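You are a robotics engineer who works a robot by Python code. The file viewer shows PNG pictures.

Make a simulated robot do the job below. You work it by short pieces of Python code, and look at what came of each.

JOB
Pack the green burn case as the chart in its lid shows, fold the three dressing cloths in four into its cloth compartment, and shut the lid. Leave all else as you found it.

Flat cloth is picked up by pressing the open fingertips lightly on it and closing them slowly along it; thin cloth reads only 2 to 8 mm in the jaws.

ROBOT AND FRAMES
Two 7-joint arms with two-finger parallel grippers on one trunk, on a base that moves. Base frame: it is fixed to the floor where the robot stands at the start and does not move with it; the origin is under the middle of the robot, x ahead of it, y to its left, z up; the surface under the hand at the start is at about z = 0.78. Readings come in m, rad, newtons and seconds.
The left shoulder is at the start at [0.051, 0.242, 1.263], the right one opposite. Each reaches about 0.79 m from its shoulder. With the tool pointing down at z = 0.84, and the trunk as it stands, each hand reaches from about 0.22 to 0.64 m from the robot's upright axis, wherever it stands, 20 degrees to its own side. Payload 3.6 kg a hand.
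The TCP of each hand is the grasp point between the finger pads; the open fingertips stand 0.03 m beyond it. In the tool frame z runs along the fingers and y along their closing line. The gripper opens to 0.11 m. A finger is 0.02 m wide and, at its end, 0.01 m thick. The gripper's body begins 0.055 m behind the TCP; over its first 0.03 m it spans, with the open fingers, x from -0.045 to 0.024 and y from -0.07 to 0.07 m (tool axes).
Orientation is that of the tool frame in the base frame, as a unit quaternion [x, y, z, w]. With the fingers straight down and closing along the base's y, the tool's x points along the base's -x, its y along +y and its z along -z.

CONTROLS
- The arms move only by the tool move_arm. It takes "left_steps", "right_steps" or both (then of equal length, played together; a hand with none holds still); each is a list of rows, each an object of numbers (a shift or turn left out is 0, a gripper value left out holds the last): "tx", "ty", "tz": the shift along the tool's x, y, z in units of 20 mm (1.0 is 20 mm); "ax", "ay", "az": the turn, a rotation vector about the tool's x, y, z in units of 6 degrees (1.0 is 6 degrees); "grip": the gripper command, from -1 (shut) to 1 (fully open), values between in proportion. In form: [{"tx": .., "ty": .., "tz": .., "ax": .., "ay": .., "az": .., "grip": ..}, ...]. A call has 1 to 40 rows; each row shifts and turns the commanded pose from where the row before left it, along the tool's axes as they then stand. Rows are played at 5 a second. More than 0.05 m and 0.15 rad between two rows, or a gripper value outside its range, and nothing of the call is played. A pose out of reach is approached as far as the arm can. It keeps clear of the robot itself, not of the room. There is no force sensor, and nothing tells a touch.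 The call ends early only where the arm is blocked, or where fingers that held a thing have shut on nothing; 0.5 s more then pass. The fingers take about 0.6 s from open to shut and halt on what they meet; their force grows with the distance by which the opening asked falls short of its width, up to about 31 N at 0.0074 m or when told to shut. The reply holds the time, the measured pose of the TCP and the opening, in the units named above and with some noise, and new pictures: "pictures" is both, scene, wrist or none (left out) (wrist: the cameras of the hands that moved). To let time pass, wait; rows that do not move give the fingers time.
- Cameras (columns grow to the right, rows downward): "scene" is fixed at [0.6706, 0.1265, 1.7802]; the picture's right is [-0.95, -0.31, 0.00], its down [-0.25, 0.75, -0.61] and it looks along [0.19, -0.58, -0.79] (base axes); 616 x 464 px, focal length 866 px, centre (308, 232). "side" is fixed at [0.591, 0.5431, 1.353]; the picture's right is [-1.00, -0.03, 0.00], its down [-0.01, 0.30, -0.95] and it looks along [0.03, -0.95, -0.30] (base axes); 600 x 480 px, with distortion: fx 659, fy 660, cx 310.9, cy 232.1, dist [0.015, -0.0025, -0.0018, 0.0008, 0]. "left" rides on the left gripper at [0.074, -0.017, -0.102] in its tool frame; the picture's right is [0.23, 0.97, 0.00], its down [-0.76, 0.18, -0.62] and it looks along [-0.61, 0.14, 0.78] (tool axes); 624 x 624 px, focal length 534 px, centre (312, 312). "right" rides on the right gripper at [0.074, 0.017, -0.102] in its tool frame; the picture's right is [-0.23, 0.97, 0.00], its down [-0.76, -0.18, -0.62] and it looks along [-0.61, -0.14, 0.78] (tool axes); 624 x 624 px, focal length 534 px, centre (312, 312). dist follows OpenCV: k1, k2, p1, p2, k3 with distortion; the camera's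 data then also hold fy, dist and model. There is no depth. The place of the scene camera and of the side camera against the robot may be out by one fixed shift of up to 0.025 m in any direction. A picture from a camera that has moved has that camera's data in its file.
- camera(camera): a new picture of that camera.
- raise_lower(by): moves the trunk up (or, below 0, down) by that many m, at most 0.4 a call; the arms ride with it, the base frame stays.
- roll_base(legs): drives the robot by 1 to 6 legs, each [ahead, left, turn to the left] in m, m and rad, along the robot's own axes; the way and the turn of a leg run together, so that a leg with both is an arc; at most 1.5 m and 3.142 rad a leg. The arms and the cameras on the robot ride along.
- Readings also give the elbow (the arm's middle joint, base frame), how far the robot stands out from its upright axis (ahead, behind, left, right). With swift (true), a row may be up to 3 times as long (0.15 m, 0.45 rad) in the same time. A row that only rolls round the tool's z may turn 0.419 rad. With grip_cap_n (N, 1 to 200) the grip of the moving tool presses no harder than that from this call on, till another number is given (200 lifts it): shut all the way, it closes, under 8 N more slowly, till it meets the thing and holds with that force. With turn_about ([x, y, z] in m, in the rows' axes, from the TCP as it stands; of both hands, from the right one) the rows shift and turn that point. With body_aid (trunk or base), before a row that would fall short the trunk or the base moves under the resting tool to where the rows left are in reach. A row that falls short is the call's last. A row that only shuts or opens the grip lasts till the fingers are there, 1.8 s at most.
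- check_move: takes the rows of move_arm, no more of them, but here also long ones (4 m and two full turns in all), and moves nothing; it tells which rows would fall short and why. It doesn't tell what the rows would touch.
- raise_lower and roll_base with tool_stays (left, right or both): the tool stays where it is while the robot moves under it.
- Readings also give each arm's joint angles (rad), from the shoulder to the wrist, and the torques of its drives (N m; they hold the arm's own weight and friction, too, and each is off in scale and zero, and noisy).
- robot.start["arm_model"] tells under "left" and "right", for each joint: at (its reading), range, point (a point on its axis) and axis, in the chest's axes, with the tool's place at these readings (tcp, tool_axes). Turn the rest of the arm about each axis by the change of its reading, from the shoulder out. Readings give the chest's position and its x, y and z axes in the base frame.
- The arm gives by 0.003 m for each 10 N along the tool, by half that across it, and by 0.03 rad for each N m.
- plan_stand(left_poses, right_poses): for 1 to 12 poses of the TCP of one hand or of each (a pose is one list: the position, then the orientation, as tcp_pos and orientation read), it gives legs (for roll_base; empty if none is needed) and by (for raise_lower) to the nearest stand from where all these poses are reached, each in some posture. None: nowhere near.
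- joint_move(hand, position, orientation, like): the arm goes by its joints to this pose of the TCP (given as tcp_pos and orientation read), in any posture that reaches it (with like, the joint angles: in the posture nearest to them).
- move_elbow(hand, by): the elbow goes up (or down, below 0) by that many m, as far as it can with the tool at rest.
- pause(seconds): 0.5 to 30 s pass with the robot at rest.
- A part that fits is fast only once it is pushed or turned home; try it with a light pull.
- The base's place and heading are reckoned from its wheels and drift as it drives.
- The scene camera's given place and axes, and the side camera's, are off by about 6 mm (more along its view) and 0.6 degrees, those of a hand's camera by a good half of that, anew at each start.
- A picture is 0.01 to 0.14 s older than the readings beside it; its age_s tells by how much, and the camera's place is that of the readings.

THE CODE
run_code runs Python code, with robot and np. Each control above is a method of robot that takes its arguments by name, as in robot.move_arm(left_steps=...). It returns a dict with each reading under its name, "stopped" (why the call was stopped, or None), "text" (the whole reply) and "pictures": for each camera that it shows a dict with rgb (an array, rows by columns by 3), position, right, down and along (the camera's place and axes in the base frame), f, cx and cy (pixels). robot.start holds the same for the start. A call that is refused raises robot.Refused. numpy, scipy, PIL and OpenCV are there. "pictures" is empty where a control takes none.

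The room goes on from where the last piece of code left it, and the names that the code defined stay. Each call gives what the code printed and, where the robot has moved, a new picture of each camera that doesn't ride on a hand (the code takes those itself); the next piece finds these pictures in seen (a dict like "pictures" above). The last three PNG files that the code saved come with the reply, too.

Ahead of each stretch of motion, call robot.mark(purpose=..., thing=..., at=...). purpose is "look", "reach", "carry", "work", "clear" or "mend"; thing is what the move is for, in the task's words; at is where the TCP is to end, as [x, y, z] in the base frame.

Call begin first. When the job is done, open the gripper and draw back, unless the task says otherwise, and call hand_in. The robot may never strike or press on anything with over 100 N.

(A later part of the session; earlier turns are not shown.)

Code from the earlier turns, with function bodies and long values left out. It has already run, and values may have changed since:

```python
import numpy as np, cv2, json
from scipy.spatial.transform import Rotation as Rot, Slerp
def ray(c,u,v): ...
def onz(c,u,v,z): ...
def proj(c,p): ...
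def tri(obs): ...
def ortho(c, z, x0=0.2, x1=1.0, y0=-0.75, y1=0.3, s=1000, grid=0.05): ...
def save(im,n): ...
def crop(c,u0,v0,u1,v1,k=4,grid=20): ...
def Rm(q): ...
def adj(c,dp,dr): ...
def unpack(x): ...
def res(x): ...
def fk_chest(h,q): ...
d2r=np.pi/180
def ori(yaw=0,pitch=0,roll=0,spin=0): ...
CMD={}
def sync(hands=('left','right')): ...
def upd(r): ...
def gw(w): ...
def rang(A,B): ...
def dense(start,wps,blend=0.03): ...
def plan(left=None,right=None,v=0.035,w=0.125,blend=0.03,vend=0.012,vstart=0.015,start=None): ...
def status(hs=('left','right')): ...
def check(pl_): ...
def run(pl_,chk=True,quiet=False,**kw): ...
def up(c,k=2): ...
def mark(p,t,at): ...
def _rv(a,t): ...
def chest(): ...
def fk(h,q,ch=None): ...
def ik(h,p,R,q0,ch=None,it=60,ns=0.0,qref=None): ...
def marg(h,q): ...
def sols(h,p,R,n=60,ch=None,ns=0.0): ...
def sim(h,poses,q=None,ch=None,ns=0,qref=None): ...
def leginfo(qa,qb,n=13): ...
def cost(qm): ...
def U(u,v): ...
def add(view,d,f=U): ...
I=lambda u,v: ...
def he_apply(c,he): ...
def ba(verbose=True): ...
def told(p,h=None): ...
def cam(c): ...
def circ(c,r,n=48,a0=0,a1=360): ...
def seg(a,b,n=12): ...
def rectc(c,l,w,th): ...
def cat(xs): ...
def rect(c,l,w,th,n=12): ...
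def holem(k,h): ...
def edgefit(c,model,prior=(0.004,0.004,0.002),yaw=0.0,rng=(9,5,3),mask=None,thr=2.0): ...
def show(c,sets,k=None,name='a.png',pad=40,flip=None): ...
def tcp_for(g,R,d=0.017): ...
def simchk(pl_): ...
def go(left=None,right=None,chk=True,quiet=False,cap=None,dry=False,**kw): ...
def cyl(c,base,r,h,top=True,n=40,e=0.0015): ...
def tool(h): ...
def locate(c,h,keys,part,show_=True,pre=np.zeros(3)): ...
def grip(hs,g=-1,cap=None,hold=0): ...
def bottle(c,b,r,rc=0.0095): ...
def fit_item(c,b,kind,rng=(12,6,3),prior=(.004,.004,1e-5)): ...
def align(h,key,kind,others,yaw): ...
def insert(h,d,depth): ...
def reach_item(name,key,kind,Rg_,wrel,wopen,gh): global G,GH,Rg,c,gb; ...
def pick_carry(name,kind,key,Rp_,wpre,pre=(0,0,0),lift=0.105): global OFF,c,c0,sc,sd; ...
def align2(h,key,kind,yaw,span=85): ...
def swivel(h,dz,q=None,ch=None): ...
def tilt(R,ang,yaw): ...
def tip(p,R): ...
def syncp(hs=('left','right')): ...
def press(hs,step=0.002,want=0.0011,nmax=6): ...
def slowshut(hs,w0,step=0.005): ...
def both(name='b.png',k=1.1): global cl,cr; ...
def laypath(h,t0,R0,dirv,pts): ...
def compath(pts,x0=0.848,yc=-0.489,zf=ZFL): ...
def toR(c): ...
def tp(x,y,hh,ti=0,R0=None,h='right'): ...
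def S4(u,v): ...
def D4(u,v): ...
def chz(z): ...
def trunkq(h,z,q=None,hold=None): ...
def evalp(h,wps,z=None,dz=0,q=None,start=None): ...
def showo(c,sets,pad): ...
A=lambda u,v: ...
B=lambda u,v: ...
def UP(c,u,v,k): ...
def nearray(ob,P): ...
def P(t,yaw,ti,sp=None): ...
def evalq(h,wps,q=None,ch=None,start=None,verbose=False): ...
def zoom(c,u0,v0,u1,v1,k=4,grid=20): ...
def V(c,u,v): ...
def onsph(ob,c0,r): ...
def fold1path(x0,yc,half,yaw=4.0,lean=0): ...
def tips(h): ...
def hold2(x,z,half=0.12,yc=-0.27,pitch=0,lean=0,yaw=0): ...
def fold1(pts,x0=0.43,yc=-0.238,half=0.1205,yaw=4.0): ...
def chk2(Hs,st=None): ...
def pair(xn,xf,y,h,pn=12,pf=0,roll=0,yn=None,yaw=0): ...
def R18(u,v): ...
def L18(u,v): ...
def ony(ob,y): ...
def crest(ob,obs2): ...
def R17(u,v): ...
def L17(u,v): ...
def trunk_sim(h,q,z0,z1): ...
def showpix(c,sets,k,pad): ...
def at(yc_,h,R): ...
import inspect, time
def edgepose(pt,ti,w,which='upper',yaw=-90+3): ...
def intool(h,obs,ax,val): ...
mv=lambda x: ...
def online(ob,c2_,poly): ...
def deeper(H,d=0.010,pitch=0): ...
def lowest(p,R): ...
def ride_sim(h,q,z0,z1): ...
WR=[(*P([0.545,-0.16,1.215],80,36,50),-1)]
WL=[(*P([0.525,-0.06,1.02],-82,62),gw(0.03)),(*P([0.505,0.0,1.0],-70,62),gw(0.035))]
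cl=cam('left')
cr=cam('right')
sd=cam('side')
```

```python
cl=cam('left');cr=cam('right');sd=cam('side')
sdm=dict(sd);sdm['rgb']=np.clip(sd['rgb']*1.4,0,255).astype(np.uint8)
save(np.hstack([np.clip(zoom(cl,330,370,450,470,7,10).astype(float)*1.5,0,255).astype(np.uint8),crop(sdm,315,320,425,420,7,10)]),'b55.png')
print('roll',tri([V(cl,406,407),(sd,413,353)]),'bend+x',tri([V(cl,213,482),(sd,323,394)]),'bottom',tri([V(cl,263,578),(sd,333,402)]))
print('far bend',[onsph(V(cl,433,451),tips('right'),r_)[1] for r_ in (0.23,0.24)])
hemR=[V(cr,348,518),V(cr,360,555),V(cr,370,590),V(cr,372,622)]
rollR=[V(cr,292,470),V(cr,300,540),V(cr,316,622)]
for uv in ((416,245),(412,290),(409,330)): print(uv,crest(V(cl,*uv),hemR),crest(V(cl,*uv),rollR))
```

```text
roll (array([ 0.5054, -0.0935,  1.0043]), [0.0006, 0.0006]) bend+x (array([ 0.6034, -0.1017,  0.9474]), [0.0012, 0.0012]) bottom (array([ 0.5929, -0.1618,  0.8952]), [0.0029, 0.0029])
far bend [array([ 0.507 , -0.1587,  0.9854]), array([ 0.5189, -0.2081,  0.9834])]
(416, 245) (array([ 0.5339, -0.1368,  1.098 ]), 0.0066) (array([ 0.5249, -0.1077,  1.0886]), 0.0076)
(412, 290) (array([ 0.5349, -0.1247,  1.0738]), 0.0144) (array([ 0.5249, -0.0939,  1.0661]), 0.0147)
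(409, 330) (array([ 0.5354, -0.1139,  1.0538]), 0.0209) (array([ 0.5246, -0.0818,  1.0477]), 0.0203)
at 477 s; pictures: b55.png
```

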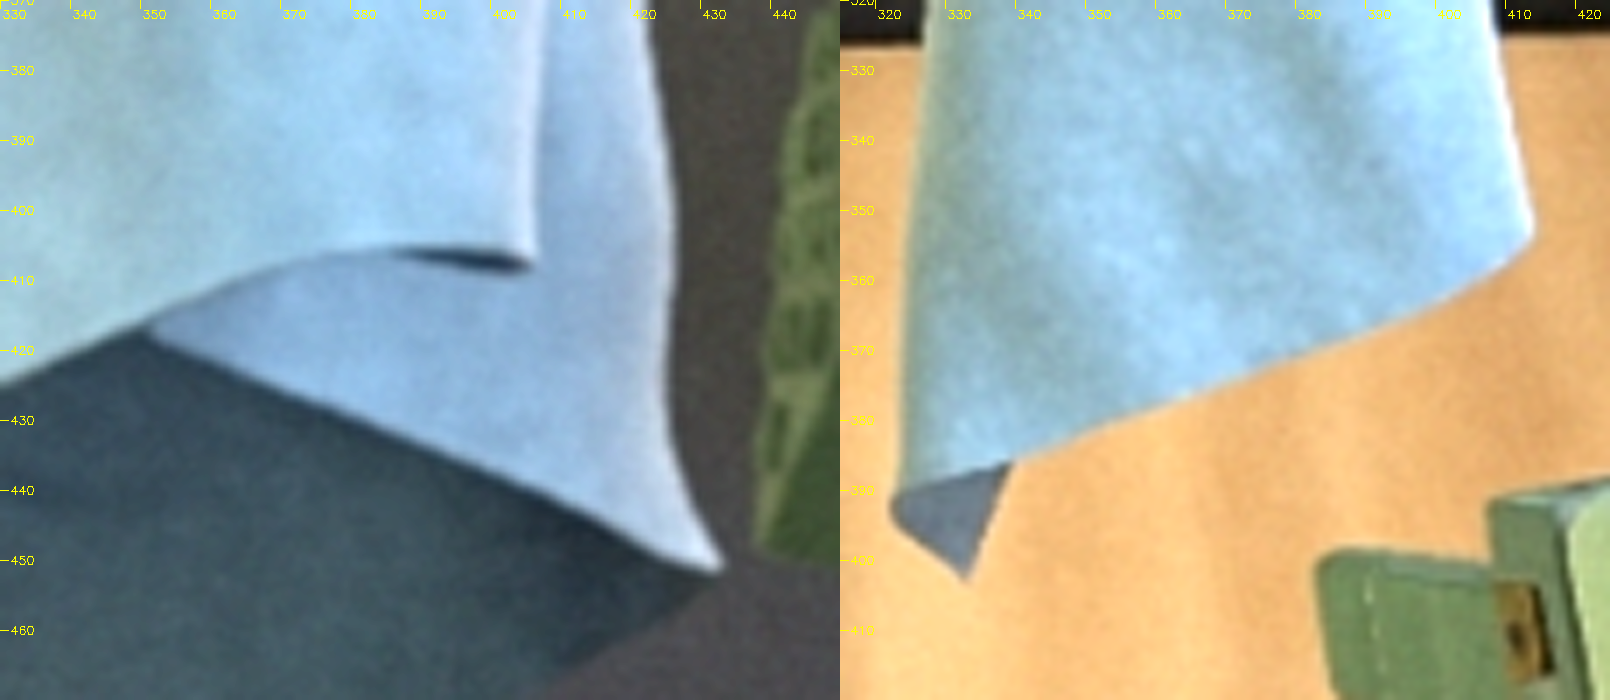

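```python
tr=tips('right');Cb4=np.array([0.593,-0.162,0.895])
for dsp,tdir,yawL in ((30,85,-102),(42,90,-90)):
    newt=np.array([0.515,-0.15,1.265]);WR=[(*P(newt,tdir,36,50+dsp),-1)]
    c4=newt+Rot.from_euler('z',dsp*d2r).as_matrix()@(Cb4-tr);print(dsp,c4.round(3))
    qr=evalq('right',WR)
    for ti in (100,108):
        pL,RL4=P(c4+[0,-0.01,0.012],yawL,ti)
        WL=[(pL-0.07*RL4[:,2],RL4),(pL,RL4)]
        ql=evalq('left',WL)
        st={'left':[pL,RL4,-1],'right':[WR[0][0],WR[0][1],-1]}
        evalq('left',[P([0.55,-0.11,1.09],-85,60),P([0.54,-0.10,1.215],-70,15)],ql,None,st)
    evalq('right',[P([0.52,-0.28,1.14],80,45),P([0.51,-0.27,1.01],65,58)],qr,None,st)
```

```text
30 [ 0.557 -0.129  0.943]
right err 0.0002 elbow min [ 0.402 -0.452  1.195] end [ 0.414 -0.442  1.221] wrist ymin -0.286 marg [1.7  0.75 1.98 0.66 0.45 0.51 1.97] q [ 1.27  0.35 -0.58  1.85  2.41 -2.36  0.8 ]
left err 0.0291 elbow min [0.242 0.128 1.071] end [0.343 0.128 1.077] wrist ymin 0.073 marg [1.69 0.33 1.61 0.08 0.02 0.61 1.54] q [ 0.9  -0.07 -0.58  0.12  2.84 -2.11 -1.46]
left err 1.2465 elbow min [0.172 0.004 1.255] end [0.4   0.217 1.434] wrist ymin -0.12 marg [0.02 0.02 0.78 0.02 0.44 0.55 0.02] q [ 2.1   0.36 -1.78  1.65 -1.57  1.47 -2.98]
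left err 0.0511 elbow min [0.24  0.115 1.059] end [0.333 0.115 1.068] wrist ymin 0.064 marg [1.65 0.3  1.62 0.05 0.02 0.46 1.58] q [ 0.87 -0.1  -0.41  0.08  2.84 -2.25 -1.41]
left err 1.2395 elbow min [-0.139 -0.009  1.028] end [0.229 0.033 1.582] wrist ymin -0.105 marg [0.02 0.02 0.02 0.02 0.02 0.02 0.02] q [ 2.93 -0.38  2.55  2.16 -1.64 -1.1   2.98]
right err 0.0001 elbow min [ 0.193 -0.491  0.998] end [ 0.193 -0.337  0.998] wrist ymin -0.439 marg [1.34 0.33 2.02 0.45 0.46 0.47 2.23] q [ 0.19 -0.08  0.36  2.04  1.81 -2.34 -0.21]
42 [ 0.552 -0.121  0.943]
right err 0.0 elbow min [ 0.402 -0.451  1.194] end [ 0.416 -0.435  1.22 ] wrist ymin -0.287 marg [1.7  0.72 1.98 0.68 0.38 0.44 2.  ] q [ 1.27  0.32 -0.56  1.8   2.48 -2.42  0.63]
left err 0.0002 elbow min [0.237 0.162 1.046] end [0.304 0.162 1.047] wrist ymin 0.086 marg [1.6  0.55 1.62 0.62 0.02 1.18 1.45] q [ 0.59  0.15 -0.63  0.79  2.78 -1.57 -1.55]
left err 0.0002 elbow min [0.292 0.186 1.044] end [0.419 0.22  1.38 ] wrist ymin -0.046 marg [1.08 0.63 1.06 0.66 0.18 1.12 1.52] q [ 1.88  0.37 -1.5   1.65  2.33 -1.74  0.62]
left err 0.1006 elbow min [0.233 0.088 1.039] end [0.386 0.088 1.132] wrist ymin 0.056 marg [1.57 0.28 1.63 0.02 0.02 0.67 1.33] q [ 0.96 -0.12 -0.28  0.05  2.84 -2.2  -1.68]
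left err 1.2554 elbow min [-0.131  0.01   1.037] end [0.083 0.295 1.039] wrist ymin -0.095 marg [0.02 0.02 0.02 0.02 0.47 0.02 0.02] q [ 2.95  2.55  2.55  0.05  1.85 -1.31 -2.98]
right err 0.0001 elbow min [ 0.195 -0.489  0.998] end [ 0.195 -0.332  0.998] wrist ymin -0.439 marg [1.35 0.31 2.04 0.45 0.4  0.45 2.39] q [ 0.19 -0.09  0.37  2.04  1.81 -2.36 -0.2 ]
at 477 s; pictures: none, as the robot has not moved
```

```python
for dsp,tdir,yawL in ((-60,30,-15),(-72,25,-28)):
    newt=np.array([0.575,-0.11,1.27]);WR=[(*P(newt,tdir,36,50+dsp),-1)]
    c4=newt+Rot.from_euler('z',dsp*d2r).as_matrix()@(Cb4-tr);print(dsp,c4.round(3))
    qr=evalq('right',WR)
    for ti in (100,110):
        pL,RL4=P(c4+[0.01,0,0.012],yawL,ti)
        WL=[(pL-0.07*RL4[:,2],RL4),(pL,RL4)]
        ql=evalq('left',WL)
        st={'left':[pL,RL4,-1],'right':[WR[0][0],WR[0][1],-1]}
        evalq('left',[P([0.58,-0.10,1.07],-25,60),P([0.54,-0.10,1.215],-60,20)],ql,None,st)
    evalq('right',[P([0.55,-0.26,1.15],50,40,20),P([0.51,-0.27,1.01],65,58)],qr,None,st)
```

```text
-60 [ 0.596 -0.152  0.948]
right err 0.0 elbow min [ 0.402 -0.451  1.195] end [ 0.433 -0.415  1.29 ] wrist ymin -0.279 marg [1.43 0.69 1.59 0.59 0.73 0.66 0.7 ] q [ 1.53  0.29 -0.97  1.86  1.88 -2.2   2.3 ]
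left err 0.0001 elbow min [0.083 0.032 0.993] end [0.151 0.032 1.008] wrist ymin -0.096 marg [0.99 0.1  1.56 0.48 1.27 2.36 2.41] q [ 0.05 -0.3  -0.38  1.25  0.05  0.49 -0.59]
left err 0.0028 elbow min [0.109 0.009 1.008] end [0.428 0.16  1.221] wrist ymin -0.086 marg [1.05 0.02 1.83 0.37 0.48 0.02 1.55] q [ 1.29  0.15 -0.73  1.76  2.38 -2.77  1.44]
left err 0.0002 elbow min [0.122 0.064 0.99 ] end [0.2   0.064 1.007] wrist ymin -0.098 marg [1.12 0.23 1.57 0.5  1.25 1.91 2.2 ] q [ 0.22 -0.17 -0.63  1.01  0.26  0.92 -0.79]
left err 0.009 elbow min [0.105 0.009 0.999] end [0.428 0.16  1.221] wrist ymin -0.088 marg [1.04 0.02 1.83 0.36 0.49 0.02 1.56] q [ 1.3   0.15 -0.73  1.76  2.38 -2.76  1.43]
right err 0.0 elbow min [ 0.165 -0.542  1.035] end [ 0.165 -0.506  1.035] wrist ymin -0.439 marg [1.25 0.72 1.62 0.31 1.   0.68 0.75] q [ 0.1   0.53 -0.06  2.04  1.73 -1.48 -0.37]
-72 [ 0.586 -0.155  0.948]
right err 0.0 elbow min [ 0.401 -0.452  1.194] end [ 0.433 -0.413  1.302] wrist ymin -0.28 marg [1.39 0.68 1.54 0.57 0.73 0.66 0.46] q [ 1.58  0.28 -1.03  1.86  1.88 -2.21  2.54]
left err 0.0002 elbow min [0.129 0.119 0.991] end [0.185 0.119 0.996] wrist ymin -0.054 marg [1.15 0.41 1.57 0.5  1.23 2.41 2.37] q [ 0.18  0.01 -0.69  1.33  0.48  0.44 -0.62]
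left err 0.0002 elbow min [0.112 0.009 0.993] end [0.428 0.16  1.221] wrist ymin -0.048 marg [1.06 0.02 1.83 0.37 0.48 0.02 1.55] q [ 1.29  0.15 -0.73  1.76  2.38 -2.76  1.43]
left err 0.0002 elbow min [0.201 0.14  1.005] end [0.247 0.14  1.014] wrist ymin -0.058 marg [1.42 0.51 1.47 0.51 1.17 1.85 2.15] q [ 0.41  0.1  -1.09  1.1   0.68  0.97 -0.81]
left err 0.001 elbow min [0.109 0.009 0.997] end [0.428 0.16  1.221] wrist ymin -0.051 marg [1.05 0.02 1.57 0.37 0.48 0.02 1.55] q [ 1.29  0.15 -0.73  1.76  2.38 -2.77  1.44]
right err 0.0 elbow min [ 0.165 -0.547  1.04 ] end [ 0.165 -0.514  1.04 ] wrist ymin -0.439 marg [1.25 0.72 1.57 0.31 1.   0.67 0.53] q [ 0.1   0.56 -0.09  2.04  1.73 -1.44 -0.37]
at 477 s; pictures: none, as the robot has not moved
```

```python
dsp,tdir=-72,25
newt=np.array([0.565,-0.10,1.27]);WR=[(*P(newt,tdir,36,50+dsp),-1)]
c4=newt+Rot.from_euler('z',dsp*d2r).as_matrix()@(Cb4-tr);print(c4.round(3))
for dz in (0,0.04,0.08):
  q0=swivel('left',dz) if dz else None
  for yawL,ti in ((-35,105),(-45,105)):
    print(dz,yawL)
    pL,RL4=P(c4+[0.008,-0.006,0.012],yawL,ti)
    WL=[(pL-0.08*RL4[:,2],RL4),(pL,RL4)]
    ql=evalq('left',WL,q0)
    st={'left':[pL,RL4,-1],'right':[WR[0][0],WR[0][1],-1]}
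    evalq('left',[P([0.56,-0.09,1.07],-60,62),P([0.54,-0.10,1.215],-60,25)],ql,None,st)
```

```text
[ 0.576 -0.145  0.948]
0 -35
left err 0.0002 elbow min [0.084 0.037 0.994] end [0.148 0.037 1.006] wrist ymin -0.029 marg [0.98 0.1  1.58 0.51 0.45 2.03 0.71] q [ 0.04 -0.3  -0.13  1.28  2.37 -0.77 -2.29]
left err 0.0152 elbow min [0.142 0.071 0.993] end [0.32  0.17  1.548] wrist ymin -0.019 marg [0.36 0.22 0.02 0.44 0.02 2.19 0.89] q [ 2.61  0.18 -2.44  1.83  2.84 -0.67 -0.07]
0 -45
left err 0.0001 elbow min [0.118 0.083 0.991] end [0.174 0.083 0.998] wrist ymin -0.001 marg [1.09 0.26 1.6  0.53 0.37 1.99 0.86] q [ 0.12 -0.14 -0.26  1.24  2.44 -0.8  -2.14]
left err 0.015 elbow min [0.17  0.113 0.994] end [0.32  0.17  1.548] wrist ymin -0.019 marg [0.36 0.37 0.02 0.44 0.02 2.19 1.  ] q [ 2.61  0.18 -2.44  1.83  2.84 -0.67 -0.07]
0.04 -35
left err 0.0002 elbow min [0.228 0.189 1.025] end [0.268 0.189 1.029] wrist ymin -0.029 marg [1.54 0.67 1.21 0.51 1.04 1.9  2.11] q [ 0.51  0.27 -1.29  1.28  0.95  0.88 -0.85]
left err 0.0152 elbow min [0.255 0.17  1.034] end [0.32  0.17  1.548] wrist ymin -0.019 marg [0.36 0.58 0.02 0.44 0.02 2.17 1.18] q [ 2.61  0.18 -2.44  1.83  2.84 -0.67 -0.07]
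0.04 -45
left err 0.0002 elbow min [0.12  0.089 0.991] end [0.176 0.089 0.997] wrist ymin -0.001 marg [1.1  0.29 1.25 0.53 0.32 2.02 0.83] q [ 0.13 -0.11 -0.3   1.24  2.49 -0.78 -2.17]
left err 0.015 elbow min [0.173 0.12  0.994] end [0.32  0.17  1.548] wrist ymin -0.019 marg [0.36 0.4  0.02 0.44 0.02 2.19 0.96] q [ 2.61  0.18 -2.44  1.83  2.84 -0.67 -0.07]
0.08 -35
left err 0.0002 elbow min [0.085 0.04  0.994] end [0.149 0.04  1.006] wrist ymin -0.029 marg [0.99 0.11 0.92 0.51 0.43 2.04 0.7 ] q [ 0.04 -0.29 -0.14  1.28  2.39 -0.75 -2.3 ]
left err 0.0152 elbow min [0.143 0.074 0.993] end [0.32  0.17  1.548] wrist ymin -0.019 marg [0.36 0.24 0.02 0.44 0.02 2.19 0.87] q [ 2.61  0.18 -2.44  1.83  2.84 -0.67 -0.07]
0.08 -45
left err 0.0002 elbow min [0.125 0.099 0.99 ] end [0.179 0.099 0.997] wrist ymin -0.001 marg [1.12 0.32 0.98 0.53 0.24 2.06 0.77] q [ 0.14 -0.08 -0.35  1.24  2.58 -0.74 -2.23]
left err 0.015 elbow min [0.178 0.131 0.995] end [0.32  0.17  1.548] wrist ymin -0.019 marg [0.36 0.44 0.02 0.44 0.02 2.19 0.88] q [ 2.61  0.18 -2.44  1.83  2.84 -0.67 -0.07]
at 477 s; pictures: none, as the robot has not moved
```

```python
for dz in (0,0.05):
  q0=swivel('left',dz) if dz else None
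  for yawL,ti,via in ((-25,104,(-15,62)),(-20,104,(-5,65)),(-30,100,(-15,65))):
    print(dz,yawL)
    pL,RL4=P(c4+[0.008,-0.004,0.012],yawL,ti)
    WL=[P([0.52,-0.08,0.96],*via),(pL-0.06*RL4[:,2],RL4),(pL,RL4)]
    ql=evalq('left',WL,q0)
    st={'left':[pL,RL4,-1],'right':[WR[0][0],WR[0][1],-1]}
    evalq('left',[P([0.58,-0.12,1.02],via[0],60),P([0.54,-0.10,1.215],-60,25)],ql,None,st)
```

```text
0 -25
left err 0.001 elbow min [0.055 0.014 0.991] end [0.132 0.014 1.014] wrist ymin -0.059 marg [0.87 0.02 1.53 0.34 1.33 1.76 1.76] q [-0.02 -0.38 -0.13  1.3  -0.95  0.66  0.2 ]
left err 0.0002 elbow min [0.116 0.009 0.992] end [0.421 0.157 1.197] wrist ymin -0.069 marg [1.08 0.02 1.87 0.41 0.55 0.02 1.58] q [ 1.21  0.13 -0.64  1.83  2.31 -2.78  1.41]
0 -20
left err 0.0002 elbow min [0.082 0.105 0.991] end [0.196 0.124 0.998] wrist ymin -0.076 marg [0.99 0.37 1.53 0.33 0.88 1.84 0.48] q [ 0.22  0.04 -0.87  1.28 -1.97 -0.78  2.52]
left err 0.0002 elbow min [0.112 0.004 0.994] end [0.421 0.156 1.196] wrist ymin -0.101 marg [1.08 0.02 1.82 0.42 0.55 0.02 0.82] q [ 1.21  0.13 -0.64  1.83  2.31 -2.78  1.41]
0 -30
left err 0.0002 elbow min [0.069 0.033 0.992] end [0.13  0.033 1.007] wrist ymin -0.041 marg [0.94 0.09 1.53 0.35 1.45 1.89 2.11] q [-0.02 -0.31 -0.18  1.39 -1.13  0.55  0.52]
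left err 0.0002 elbow min [0.122 0.009 0.992] end [0.421 0.157 1.196] wrist ymin -0.07 marg [1.11 0.02 1.75 0.41 0.55 0.02 1.58] q [ 1.21  0.13 -0.64  1.83  2.31 -2.78  1.41]
0.05 -25
left err 0.0002 elbow min [0.128 0.148 0.994] end [0.213 0.148 1.003] wrist ymin -0.059 marg [1.15 0.53 0.99 0.34 0.94 1.67 0.43] q [ 0.29  0.12 -0.97  1.3  -1.92 -0.77  2.57]
left err 0.0002 elbow min [0.142 0.009 0.992] end [0.421 0.157 1.197] wrist ymin -0.069 marg [1.18 0.02 1.73 0.41 0.55 0.02 0.79] q [ 1.21  0.13 -0.64  1.83  2.31 -2.78  1.41]
0.05 -20
left err 0.0002 elbow min [0.121 0.138 0.991] end [0.214 0.138 1.003] wrist ymin -0.076 marg [1.13 0.49 1.01 0.33 1.08 1.7  0.53] q [ 0.29  0.09 -1.    1.28 -1.77 -0.87  2.48]
left err 0.0002 elbow min [0.148 0.005 0.993] end [0.421 0.156 1.196] wrist ymin -0.101 marg [1.21 0.02 1.67 0.42 0.55 0.02 0.86] q [ 1.21  0.13 -0.64  1.83  2.31 -2.78  1.41]
0.05 -30
left err 0.0002 elbow min [0.105 0.16  0.992] end [0.21  0.165 1.003] wrist ymin -0.041 marg [1.07 0.54 1.   0.35 0.91 1.79 0.47] q [ 0.28  0.18 -0.93  1.39 -1.95 -0.57  2.53]
left err 0.2841 elbow min [0.089 0.009 0.994] end [0.427 0.214 1.258] wrist ymin -0.046 marg [0.98 0.02 1.56 0.25 0.02 0.7  0.02] q [ 1.42  0.34 -0.95  1.83 -2.55  2.16  2.69]
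at 477 s; pictures: none, as the robot has not moved
```

```python
dsp=44
newt=np.array([0.515,-0.15,1.265]);WR=[(*P(newt,95,36,50+dsp),-1)]
c4=newt+Rot.from_euler('z',dsp*d2r).as_matrix()@(Cb4-tr);print(c4.round(3))
qr=evalq('right',WR)
for yawL,ti in ((-80,95),(-80,100),(-72,100),(-72,105)):
    print(yawL,ti)
    pL,RL4=P(c4+[0.002,-0.01,0.012],yawL,ti)
    WL=[(pL-0.08*RL4[:,2],RL4),(pL,RL4)]
    ql=evalq('left',WL)
    print(check(plan(left=WL))[:120])
    st={'left':[pL,RL4,-1],'right':[WR[0][0],WR[0][1],-1]}
    evalq('left',[P([0.55,-0.11,1.09],-80,60),P([0.54,-0.10,1.215],-70,15)],ql,None,st)
print(lowest(pL,RL4))
```

```text
[ 0.551 -0.12   0.943]
right err 0.0 elbow min [ 0.402 -0.45   1.194] end [ 0.418 -0.433  1.223] wrist ymin -0.287 marg [1.68 0.72 1.98 0.69 0.33 0.43 2.  ] q [ 1.28  0.32 -0.57  1.75  2.53 -2.44  0.6 ]
-80 95
left err 0.0002 elbow min [0.227 0.203 1.032] end [0.268 0.203 1.032] wrist ymin 0.086 marg [1.52 0.69 1.63 0.61 0.1  1.63 1.36] q [ 0.47  0.29 -0.72  1.14  2.66 -1.12 -1.64]
every row is in reach
left err 0.0002 elbow min [0.269 0.22  1.038] end [0.407 0.22  1.415] wrist ymin -0.046 marg [0.95 0.75 0.89 0.61 0.28 1.29 1.44] q [ 2.02  0.37 -1.68  1.65  2.39 -1.57  0.51]
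-80 100
left err 0.0002 elbow min [0.222 0.186 1.029] end [0.268 0.186 1.029] wrist ymin 0.084 marg [1.5  0.63 1.63 0.61 0.02 1.49 1.31] q [ 0.46  0.23 -0.66  1.04  2.75 -1.25 -1.69]
every row is in reach
left err 0.0002 elbow min [0.266 0.207 1.033] end [0.408 0.22  1.413] wrist ymin -0.046 marg [0.95 0.7  0.9  0.61 0.21 1.28 1.38] q [ 2.01  0.37 -1.67  1.65  2.38 -1.58  0.51]
-72 100
left err 0.0002 elbow min [0.2   0.188 1.015] end [0.237 0.188 1.015] wrist ymin 0.076 marg [1.39 0.63 1.63 0.59 0.11 1.71 1.23] q [ 0.35  0.23 -0.6   1.19  2.66 -1.05 -1.77]
every row is in reach
left err 0.0002 elbow min [0.24  0.21  1.021] end [0.405 0.219 1.421] wrist ymin -0.046 marg [0.92 0.71 0.85 0.61 0.3  1.32 1.32] q [ 2.05  0.37 -1.71  1.65  2.4  -1.54  0.48]
-72 105
left err 0.0002 elbow min [0.198 0.17  1.013] end [0.24  0.17  1.014] wrist ymin 0.072 marg [1.38 0.57 1.63 0.58 0.02 1.55 1.18] q [ 0.35  0.17 -0.56  1.08  2.75 -1.19 -1.82]
every row is in reach
left err 0.0002 elbow min [0.238 0.193 1.017] end [0.406 0.219 1.419] wrist ymin -0.046 marg [0.93 0.65 0.86 0.61 0.21 1.32 1.26] q [ 2.04  0.37 -1.7   1.65  2.39 -1.55  0.49]
(np.float64(0.91), np.float64(0.815))
at 477 s; pictures: scene, side
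```

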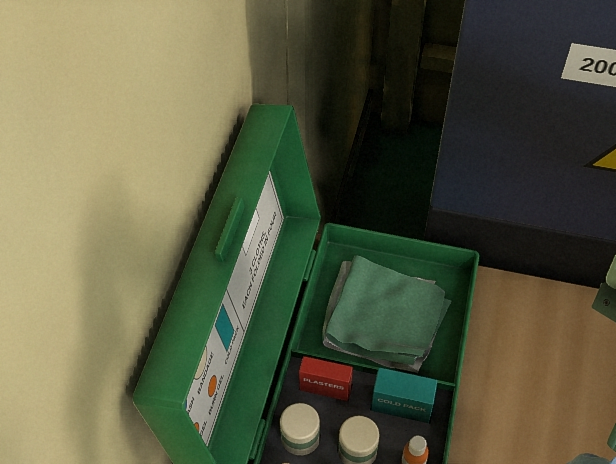

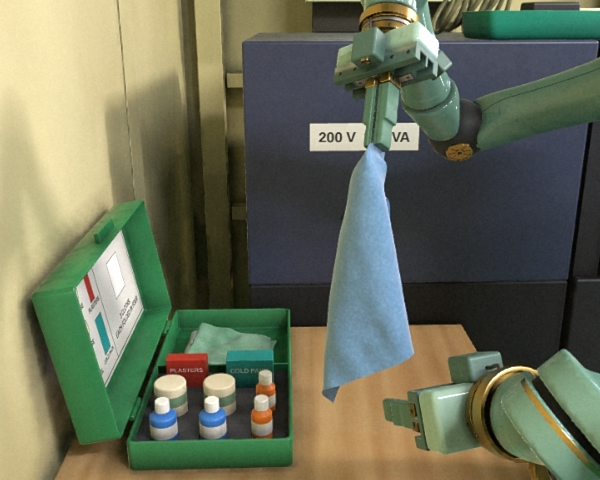

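```python
pL,RL4=P(c4+[0.002,-0.01,0.012],-76,102)
WL=[(*P([0.515,-0.005,0.96],-73,84),gw(0.04)),(pL-0.075*RL4[:,2],RL4,gw(0.04))]
WR2=[(*P((tr+newt)/2+[0,0,0.012],88,36,50+dsp/2),-1)]+WR
mark('reach','corner of the blue dressing cloth',pL)
go(left=WL,right=WR2,v=0.03)
upd(robot.pause(seconds=1.0))
cl=cam('left');cl5=cl;cr=cam('right');sd=cam('side');sc=cam('scene')
save(np.clip(zoom(cl,50,170,574,624,2,20).astype(float)*1.3,0,255).astype(np.uint8),'b56.png');save(crop(sd,320,200,520,480,k=3),'a56.png')
```

```text
sim left n 7 err 0.0002 elbow ymin 0.221 zmin 1.022 wrist ymin 0.15 margin [1.42 0.73 1.65 0.6  0.02 1.52 1.28] q [ 0.34  0.33 -0.56  1.1   2.84 -1.35 -1.72]
 sim right n 7 err 0.0001 elbow ymin -0.451 zmin 1.197 wrist ymin -0.287 margin [1.69 0.72 1.97 0.69 0.33 0.42 1.98] q [ 1.28  0.31 -0.56  1.75  2.53 -2.44  0.6 ]
left tcp [0.5279, -0.0307, 0.9346] err [ 0.1 -0.5  1.1] rot 0.1 w 0.0399 elbow [0.223, 0.1989, 1.0129] q [0.291, 0.248, -0.379, 1.101, 2.679, -1.435, -1.6]
right tcp [0.5179, -0.1665, 1.2912] err [1.4 1.1 1.9] rot 0.4 w 0.0019 elbow [0.4179, -0.4371, 1.2309] q [1.307, 0.333, -0.599, 1.74, 2.524, -2.393, 0.571]
t 479.2 chest [0.1076, -0.1081, 1.3057] [0.998, -0.0017, -0.0626] base [0.0853, -0.108, -0.004] out [0.5, 0.33, 0.37, 0.4]
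at 481 s; pictures: scene, side, b56.png, a56.png
```

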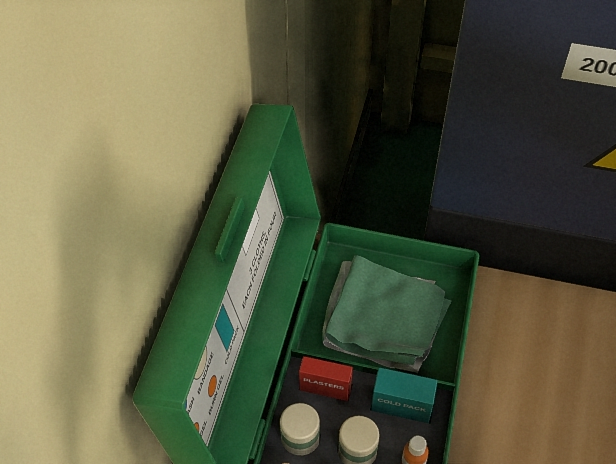

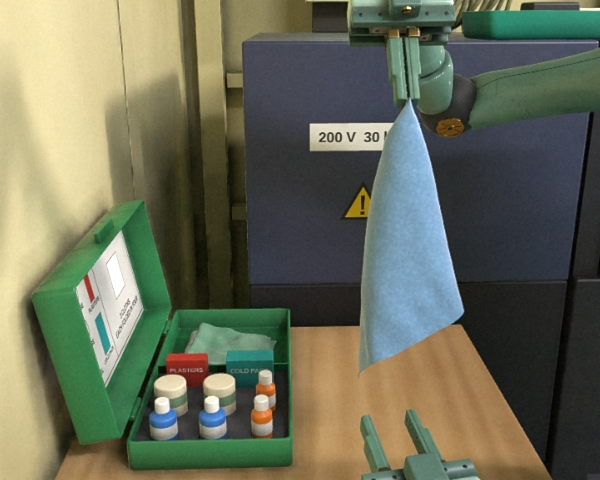

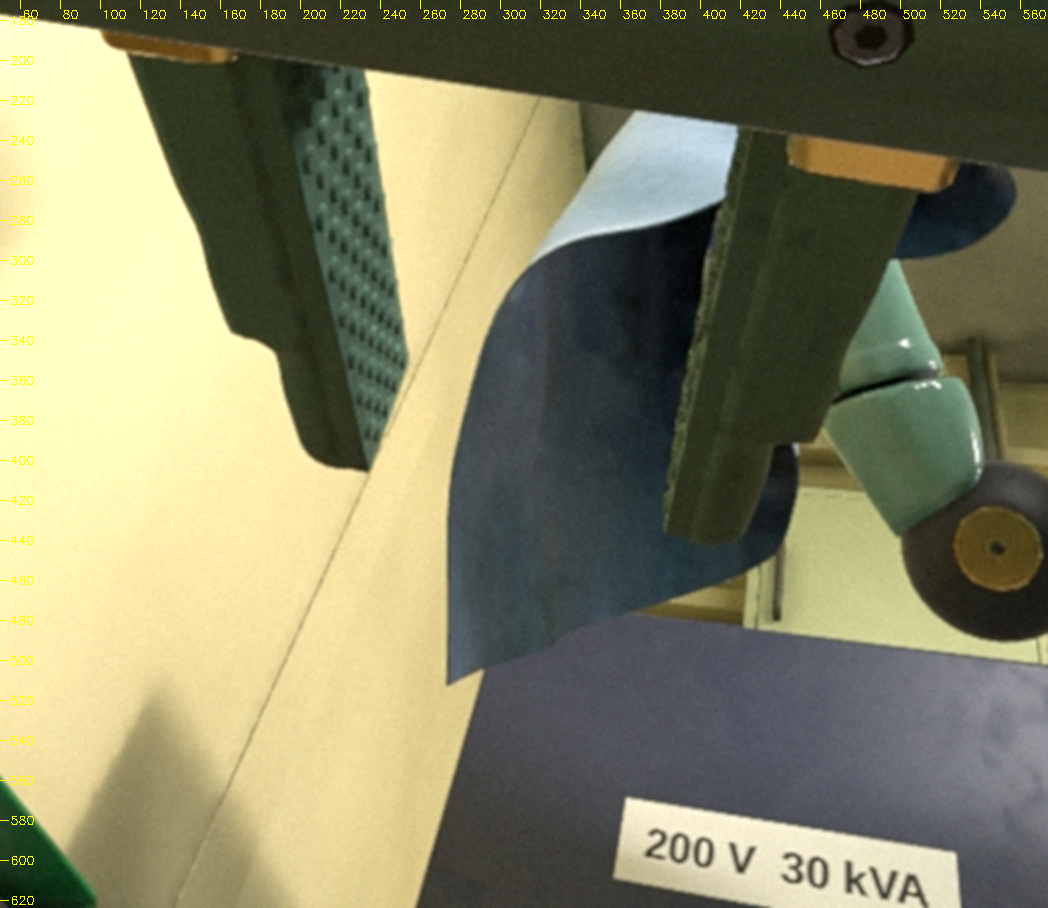

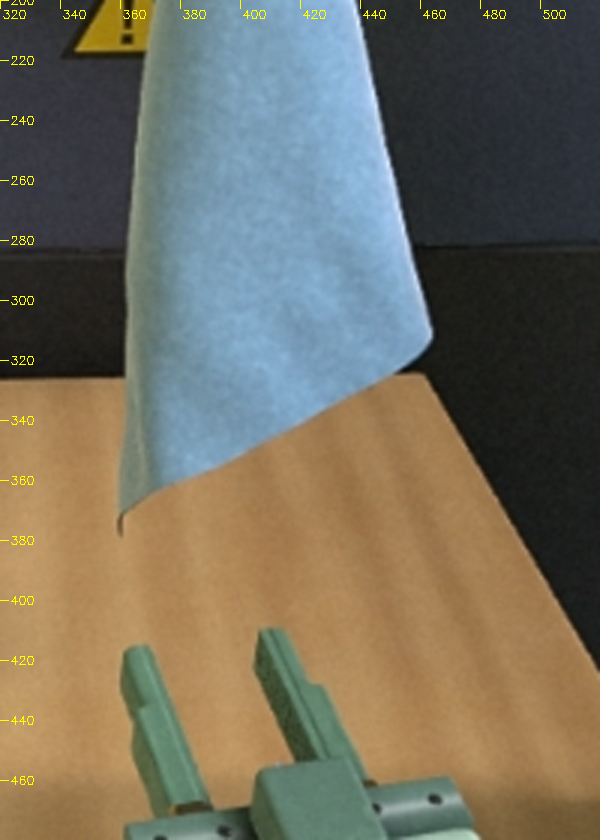

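```python
time.sleep(1.5)
cl=cam('left');sd=cam('side');cl5=cl
save(np.hstack([np.clip(zoom(cl,240,420,360,540,6,10).astype(float)*1.3,0,255).astype(np.uint8),crop(sd,335,330,395,390,12,10)]),'b57.png')
```

```text
at 482 s; pictures: b57.png
```

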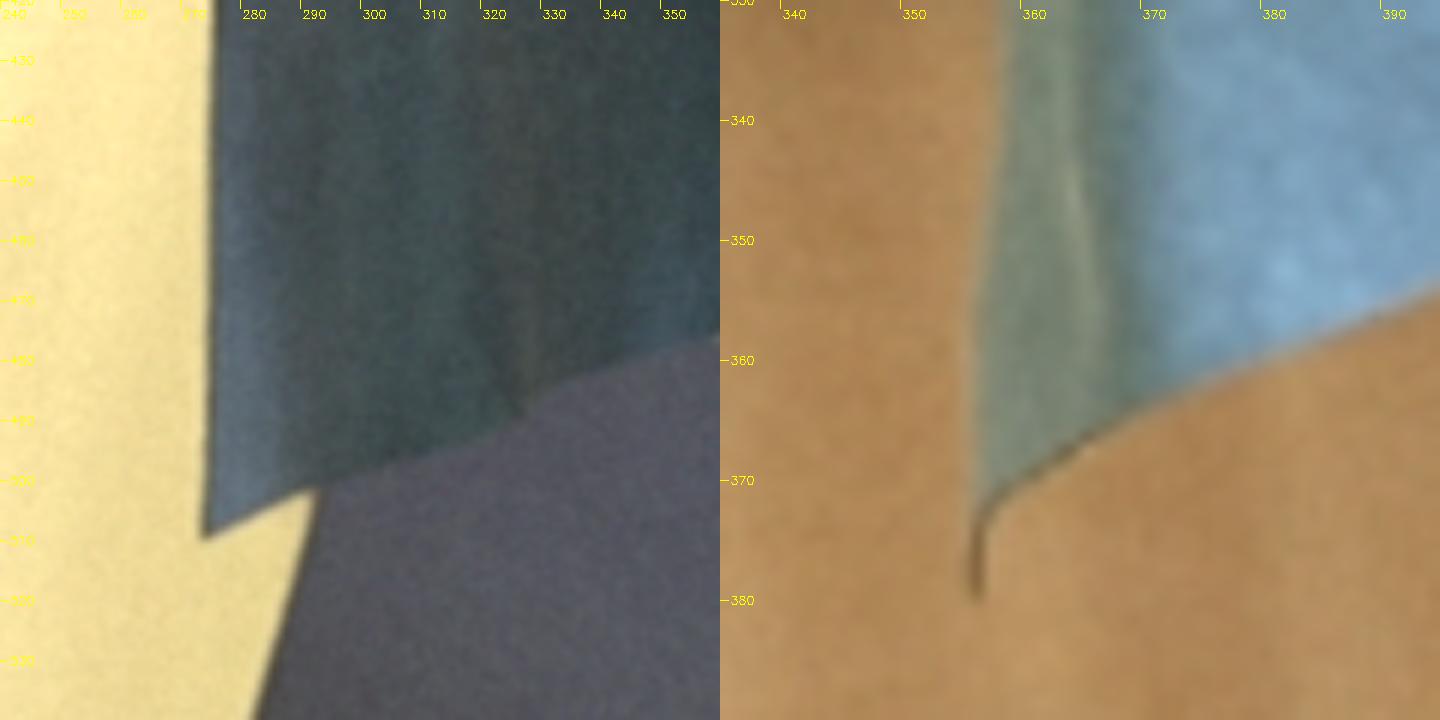

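```python
C4,e=tri([V(cl,274,509.5),(sd,356.3,380)]);print(C4,e)
hb=[(sd,356.3,380),(sd,356.5,373),(sd,362,369),(sd,371,363.5),(sd,385,358)]
for uv in ((275,460),(277,410),(285,355),(305,310)): print(uv,crest(V(cl,*uv),hb))
RL4=P([0,0,0],-84,101)[1]
t4=C4+0.010*RL4[:,2]-0.0125*RL4[:,0]-0.001*np.array([1,0,0])
evalq('left',[(tip(t4,RL4),RL4)])
go(left=[(tip(t4,RL4)-0.035*RL4[:,2],RL4,gw(0.032)),(tip(t4,RL4),RL4)],v=0.02)
cl=cam('left');sd=cam('side')
save(np.hstack([np.clip(zoom(cl,200,260,420,480,4,20).astype(float)*1.5,0,255).astype(np.uint8),crop(sd,320,320,430,430,8,10)]),'b58.png')
```

```text
[ 0.5653 -0.1317  0.9473] [0.0006, 0.0006]
(275, 460) (array([ 0.5654, -0.1173,  0.9595]), 0.0)
(277, 410) (array([ 0.5652, -0.1041,  0.9734]), 0.0)
(285, 355) (array([ 0.5615, -0.0872,  0.9868]), 0.0)
(305, 310) (array([ 0.5537, -0.0752,  0.9998]), 0.0)
left err 0.0 elbow min [0.232 0.15  1.015] end [0.288 0.15  1.036] wrist ymin 0.076 marg [1.47 0.5  2.08 0.83 0.19 1.39 1.4 ] q [ 0.52  0.1  -0.49  0.87  2.63 -1.48 -1.56]
 sim left n 6 err 0.0001 elbow ymin 0.15 zmin 1.017 wrist ymin 0.076 margin [1.49 0.5  2.08 0.83 0.18 1.33 1.41] q [ 0.52  0.1  -0.49  0.87  2.63 -1.48 -1.56]
left tcp [0.5621, -0.1098, 0.9566] err [0.1 0.  0.8] rot 0.3 w 0.0334 elbow [0.2809, 0.1351, 1.0309] q [0.487, 0.035, -0.33, 0.878, 2.496, -1.55, -1.484]
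t 483.2 chest [0.1075, -0.1082, 1.3056] [0.998, -0.0018, -0.0625] base [0.0853, -0.108, -0.004] out [0.52, 0.33, 0.3, 0.4]
at 483 s; pictures: scene, side, b58.png
```

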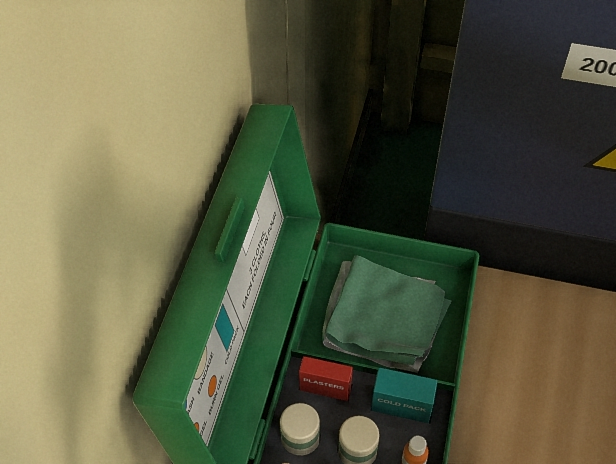

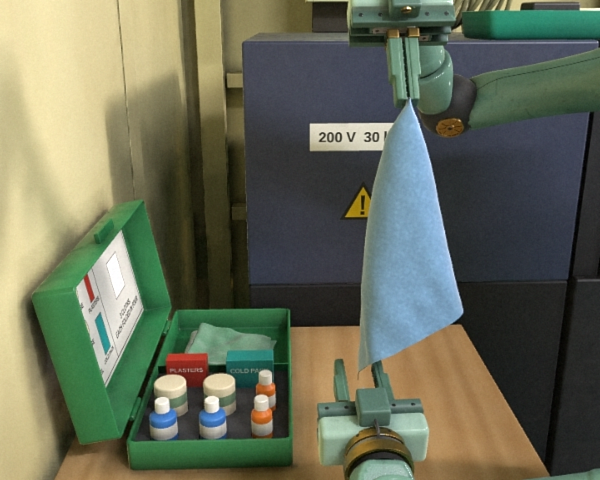

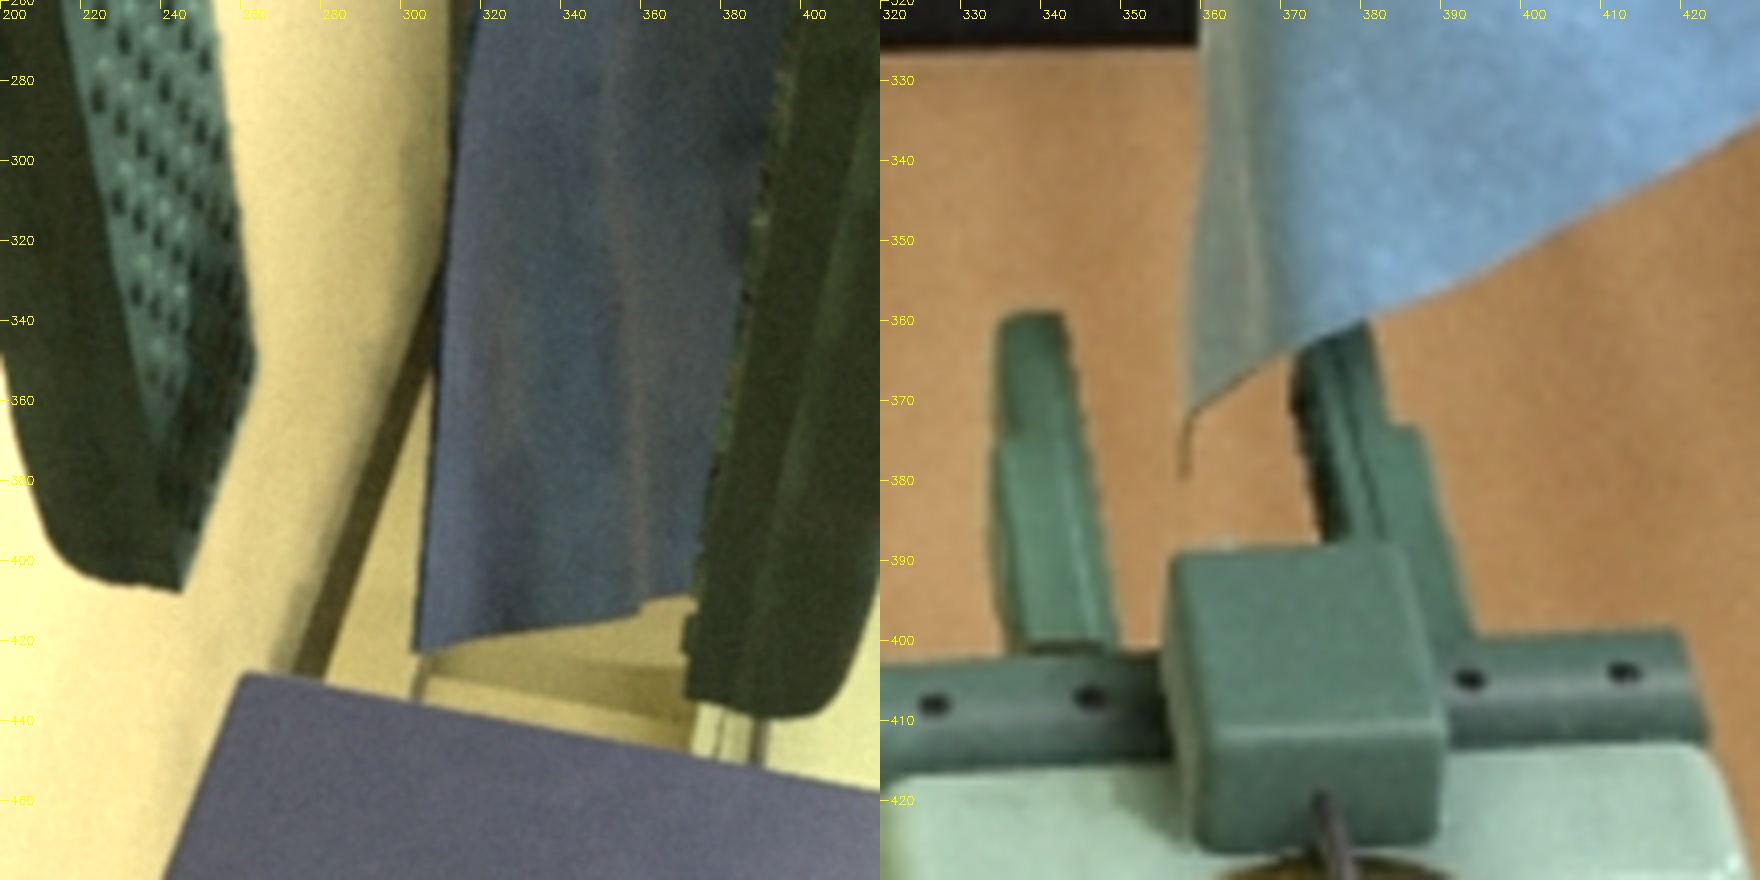

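```python
C4b,e=tri([V(cl,304,423),(sd,358.2,380)]);p,R=tool('left');print(C4b,e,(R.T@(C4b-p)).round(4))
loc=R.T@(C4b-p)
if 0.006<loc[0]<0.018 and 0.01<loc[2]<0.026:
    grip('left',-1)
    cl=cam('left');save(np.clip(zoom(cl,150,200,480,520,3,20).astype(float)*1.5,0,255).astype(np.uint8),'b59.png')
```

```text
[ 0.5625 -0.1326  0.9471] [0.0, 0.0] [ 0.0137 -0.0021  0.0204]
grip [0.0019] t 483.7 None
at 484 s; pictures: scene, side, b59.png
```

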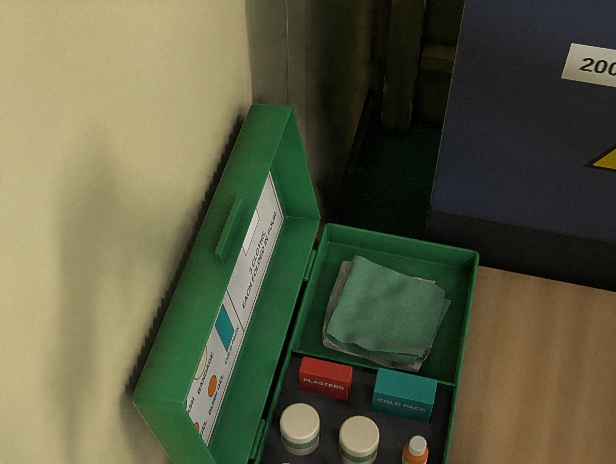

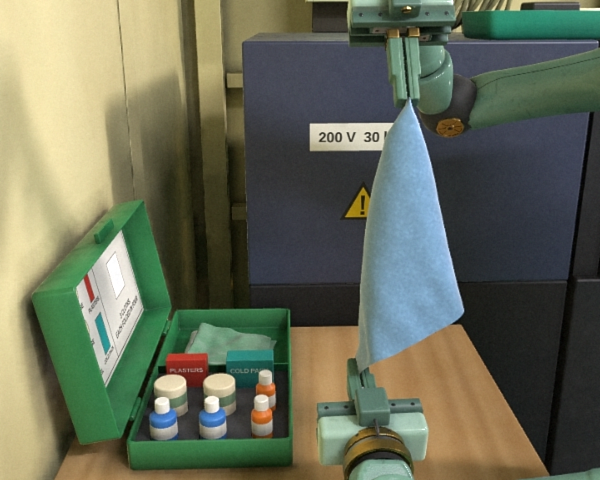

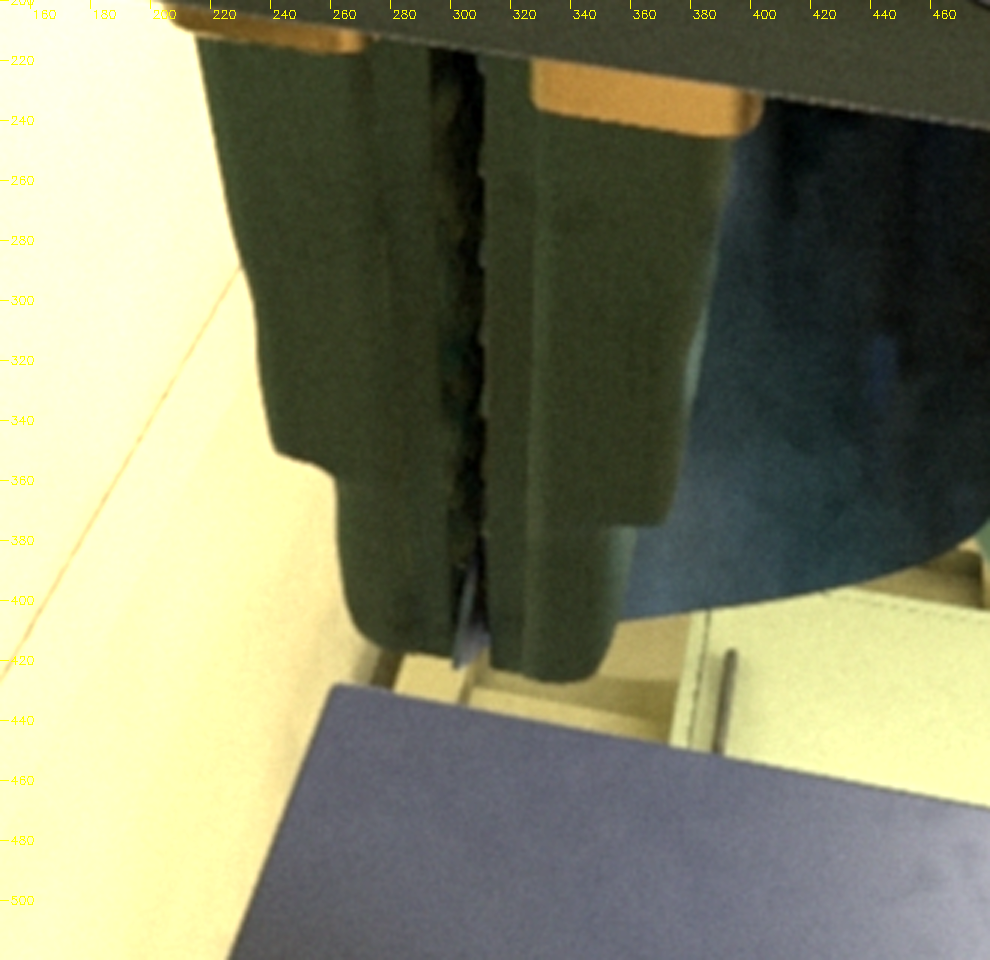

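```python
WL=[(*P([0.55,-0.07,1.09],-82,50),-1),(*P([0.535,-0.095,1.215],-80,-6),-1)]
WR=[(*P([0.525,-0.32,1.15],85,42),-1),(*P([0.505,-0.28,1.02],68,58),-1)]
evalq('left',WL);evalq('right',WR)
pl_=plan(left=WL,right=WR,v=0.03)
print([round(np.linalg.norm(a[0]+0.03*a[1][:,2]-b[0]-0.03*b[1][:,2]),3) for a,b in zip(pl_['left'],pl_['right'])])
print(check(pl_))
```

```text
left err 0.0002 elbow min [0.264 0.146 1.026] end [0.43  0.146 1.384] wrist ymin -0.118 marg [1.08 0.5  1.07 0.66 0.23 0.56 1.62] q [ 1.88  0.13 -1.5   1.39  2.63 -2.3   0.72]
right err 0.0001 elbow min [ 0.195 -0.524  0.999] end [ 0.195 -0.369  0.999] wrist ymin -0.465 marg [1.35 0.43 2.   0.48 0.35 0.45 2.45] q [ 0.19  0.03  0.33  2.03  1.92 -2.33 -0.17]
[np.float64(0.291), np.float64(0.264), np.float64(0.242), np.float64(0.227), np.float64(0.222), np.float64(0.227), np.float64(0.24), np.float64(0.245), np.float64(0.24), np.float64(0.232), np.float64(0.227), np.float64(0.227), np.float64(0.233), np.float64(0.243), np.float64(0.257), np.float64(0.27)]
every row is in reach
at 484 s; pictures: scene, side
```

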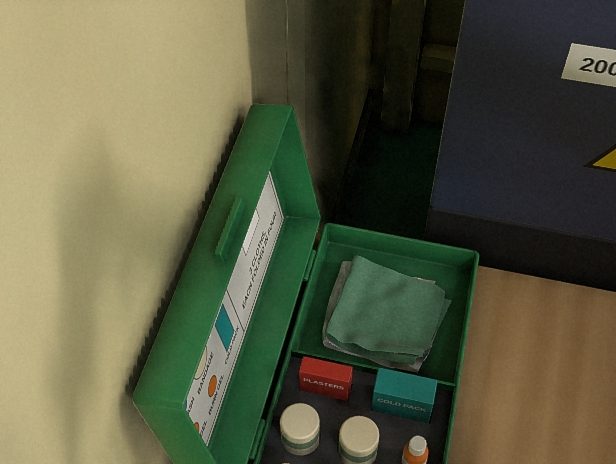

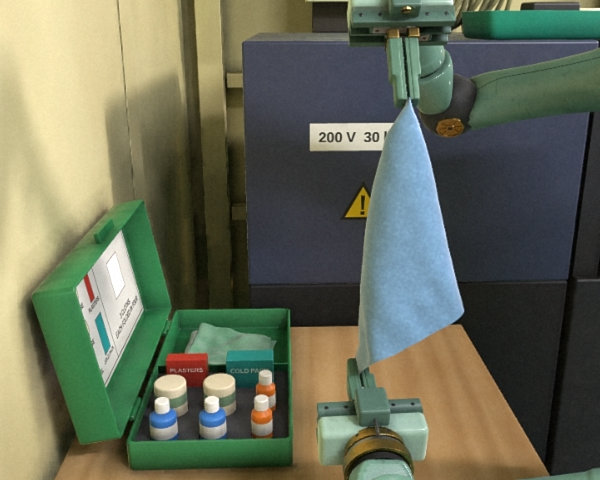

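```python
mark('work','blue dressing cloth',WL[-1][0])
go(left=WL,right=WR,v=0.03)
cl=cam('left');cr=cam('right');sd=cam('side')
save(np.hstack([zoom(cl,100,150,524,624,1.6,50),zoom(cr,0,150,624,624,1.6,50)]),'b60.png');save(crop(sd,300,130,500,460,k=3),'a60.png')
```

```text
sim left n 16 err 0.0002 elbow ymin 0.146 zmin 1.026 wrist ymin -0.118 margin [1.08 0.49 1.07 0.66 0.23 0.56 1.6 ] q [ 1.88  0.13 -1.5   1.39  2.63 -2.3   0.72]
 sim right n 16 err 0.0 elbow ymin -0.524 zmin 0.999 wrist ymin -0.466 margin [1.35 0.43 2.   0.48 0.35 0.45 2.45] q [ 0.19  0.03  0.33  2.03  1.92 -2.33 -0.17]
left tcp [0.5363, -0.0977, 1.2453] err [0.8 0.4 0.5] rot 0.4 w 0.0019 elbow [0.4299, 0.1469, 1.3849] q [1.888, 0.138, -1.499, 1.382, 2.632, -2.297, 0.716]
right tcp [0.4956, -0.3034, 1.0373] err [0.1 0.2 1.4] rot 0.2 w 0.0019 elbow [0.1859, -0.401, 1.0008] q [0.166, 0.14, 0.248, 2.039, 1.887, -2.162, -0.211]
t 488.3 chest [0.1077, -0.1083, 1.3053] [0.998, -0.0018, -0.0628] base [0.0853, -0.108, -0.004] out [0.51, 0.33, 0.32, 0.4]
at 489 s; pictures: scene, side, b60.png, a60.png
```

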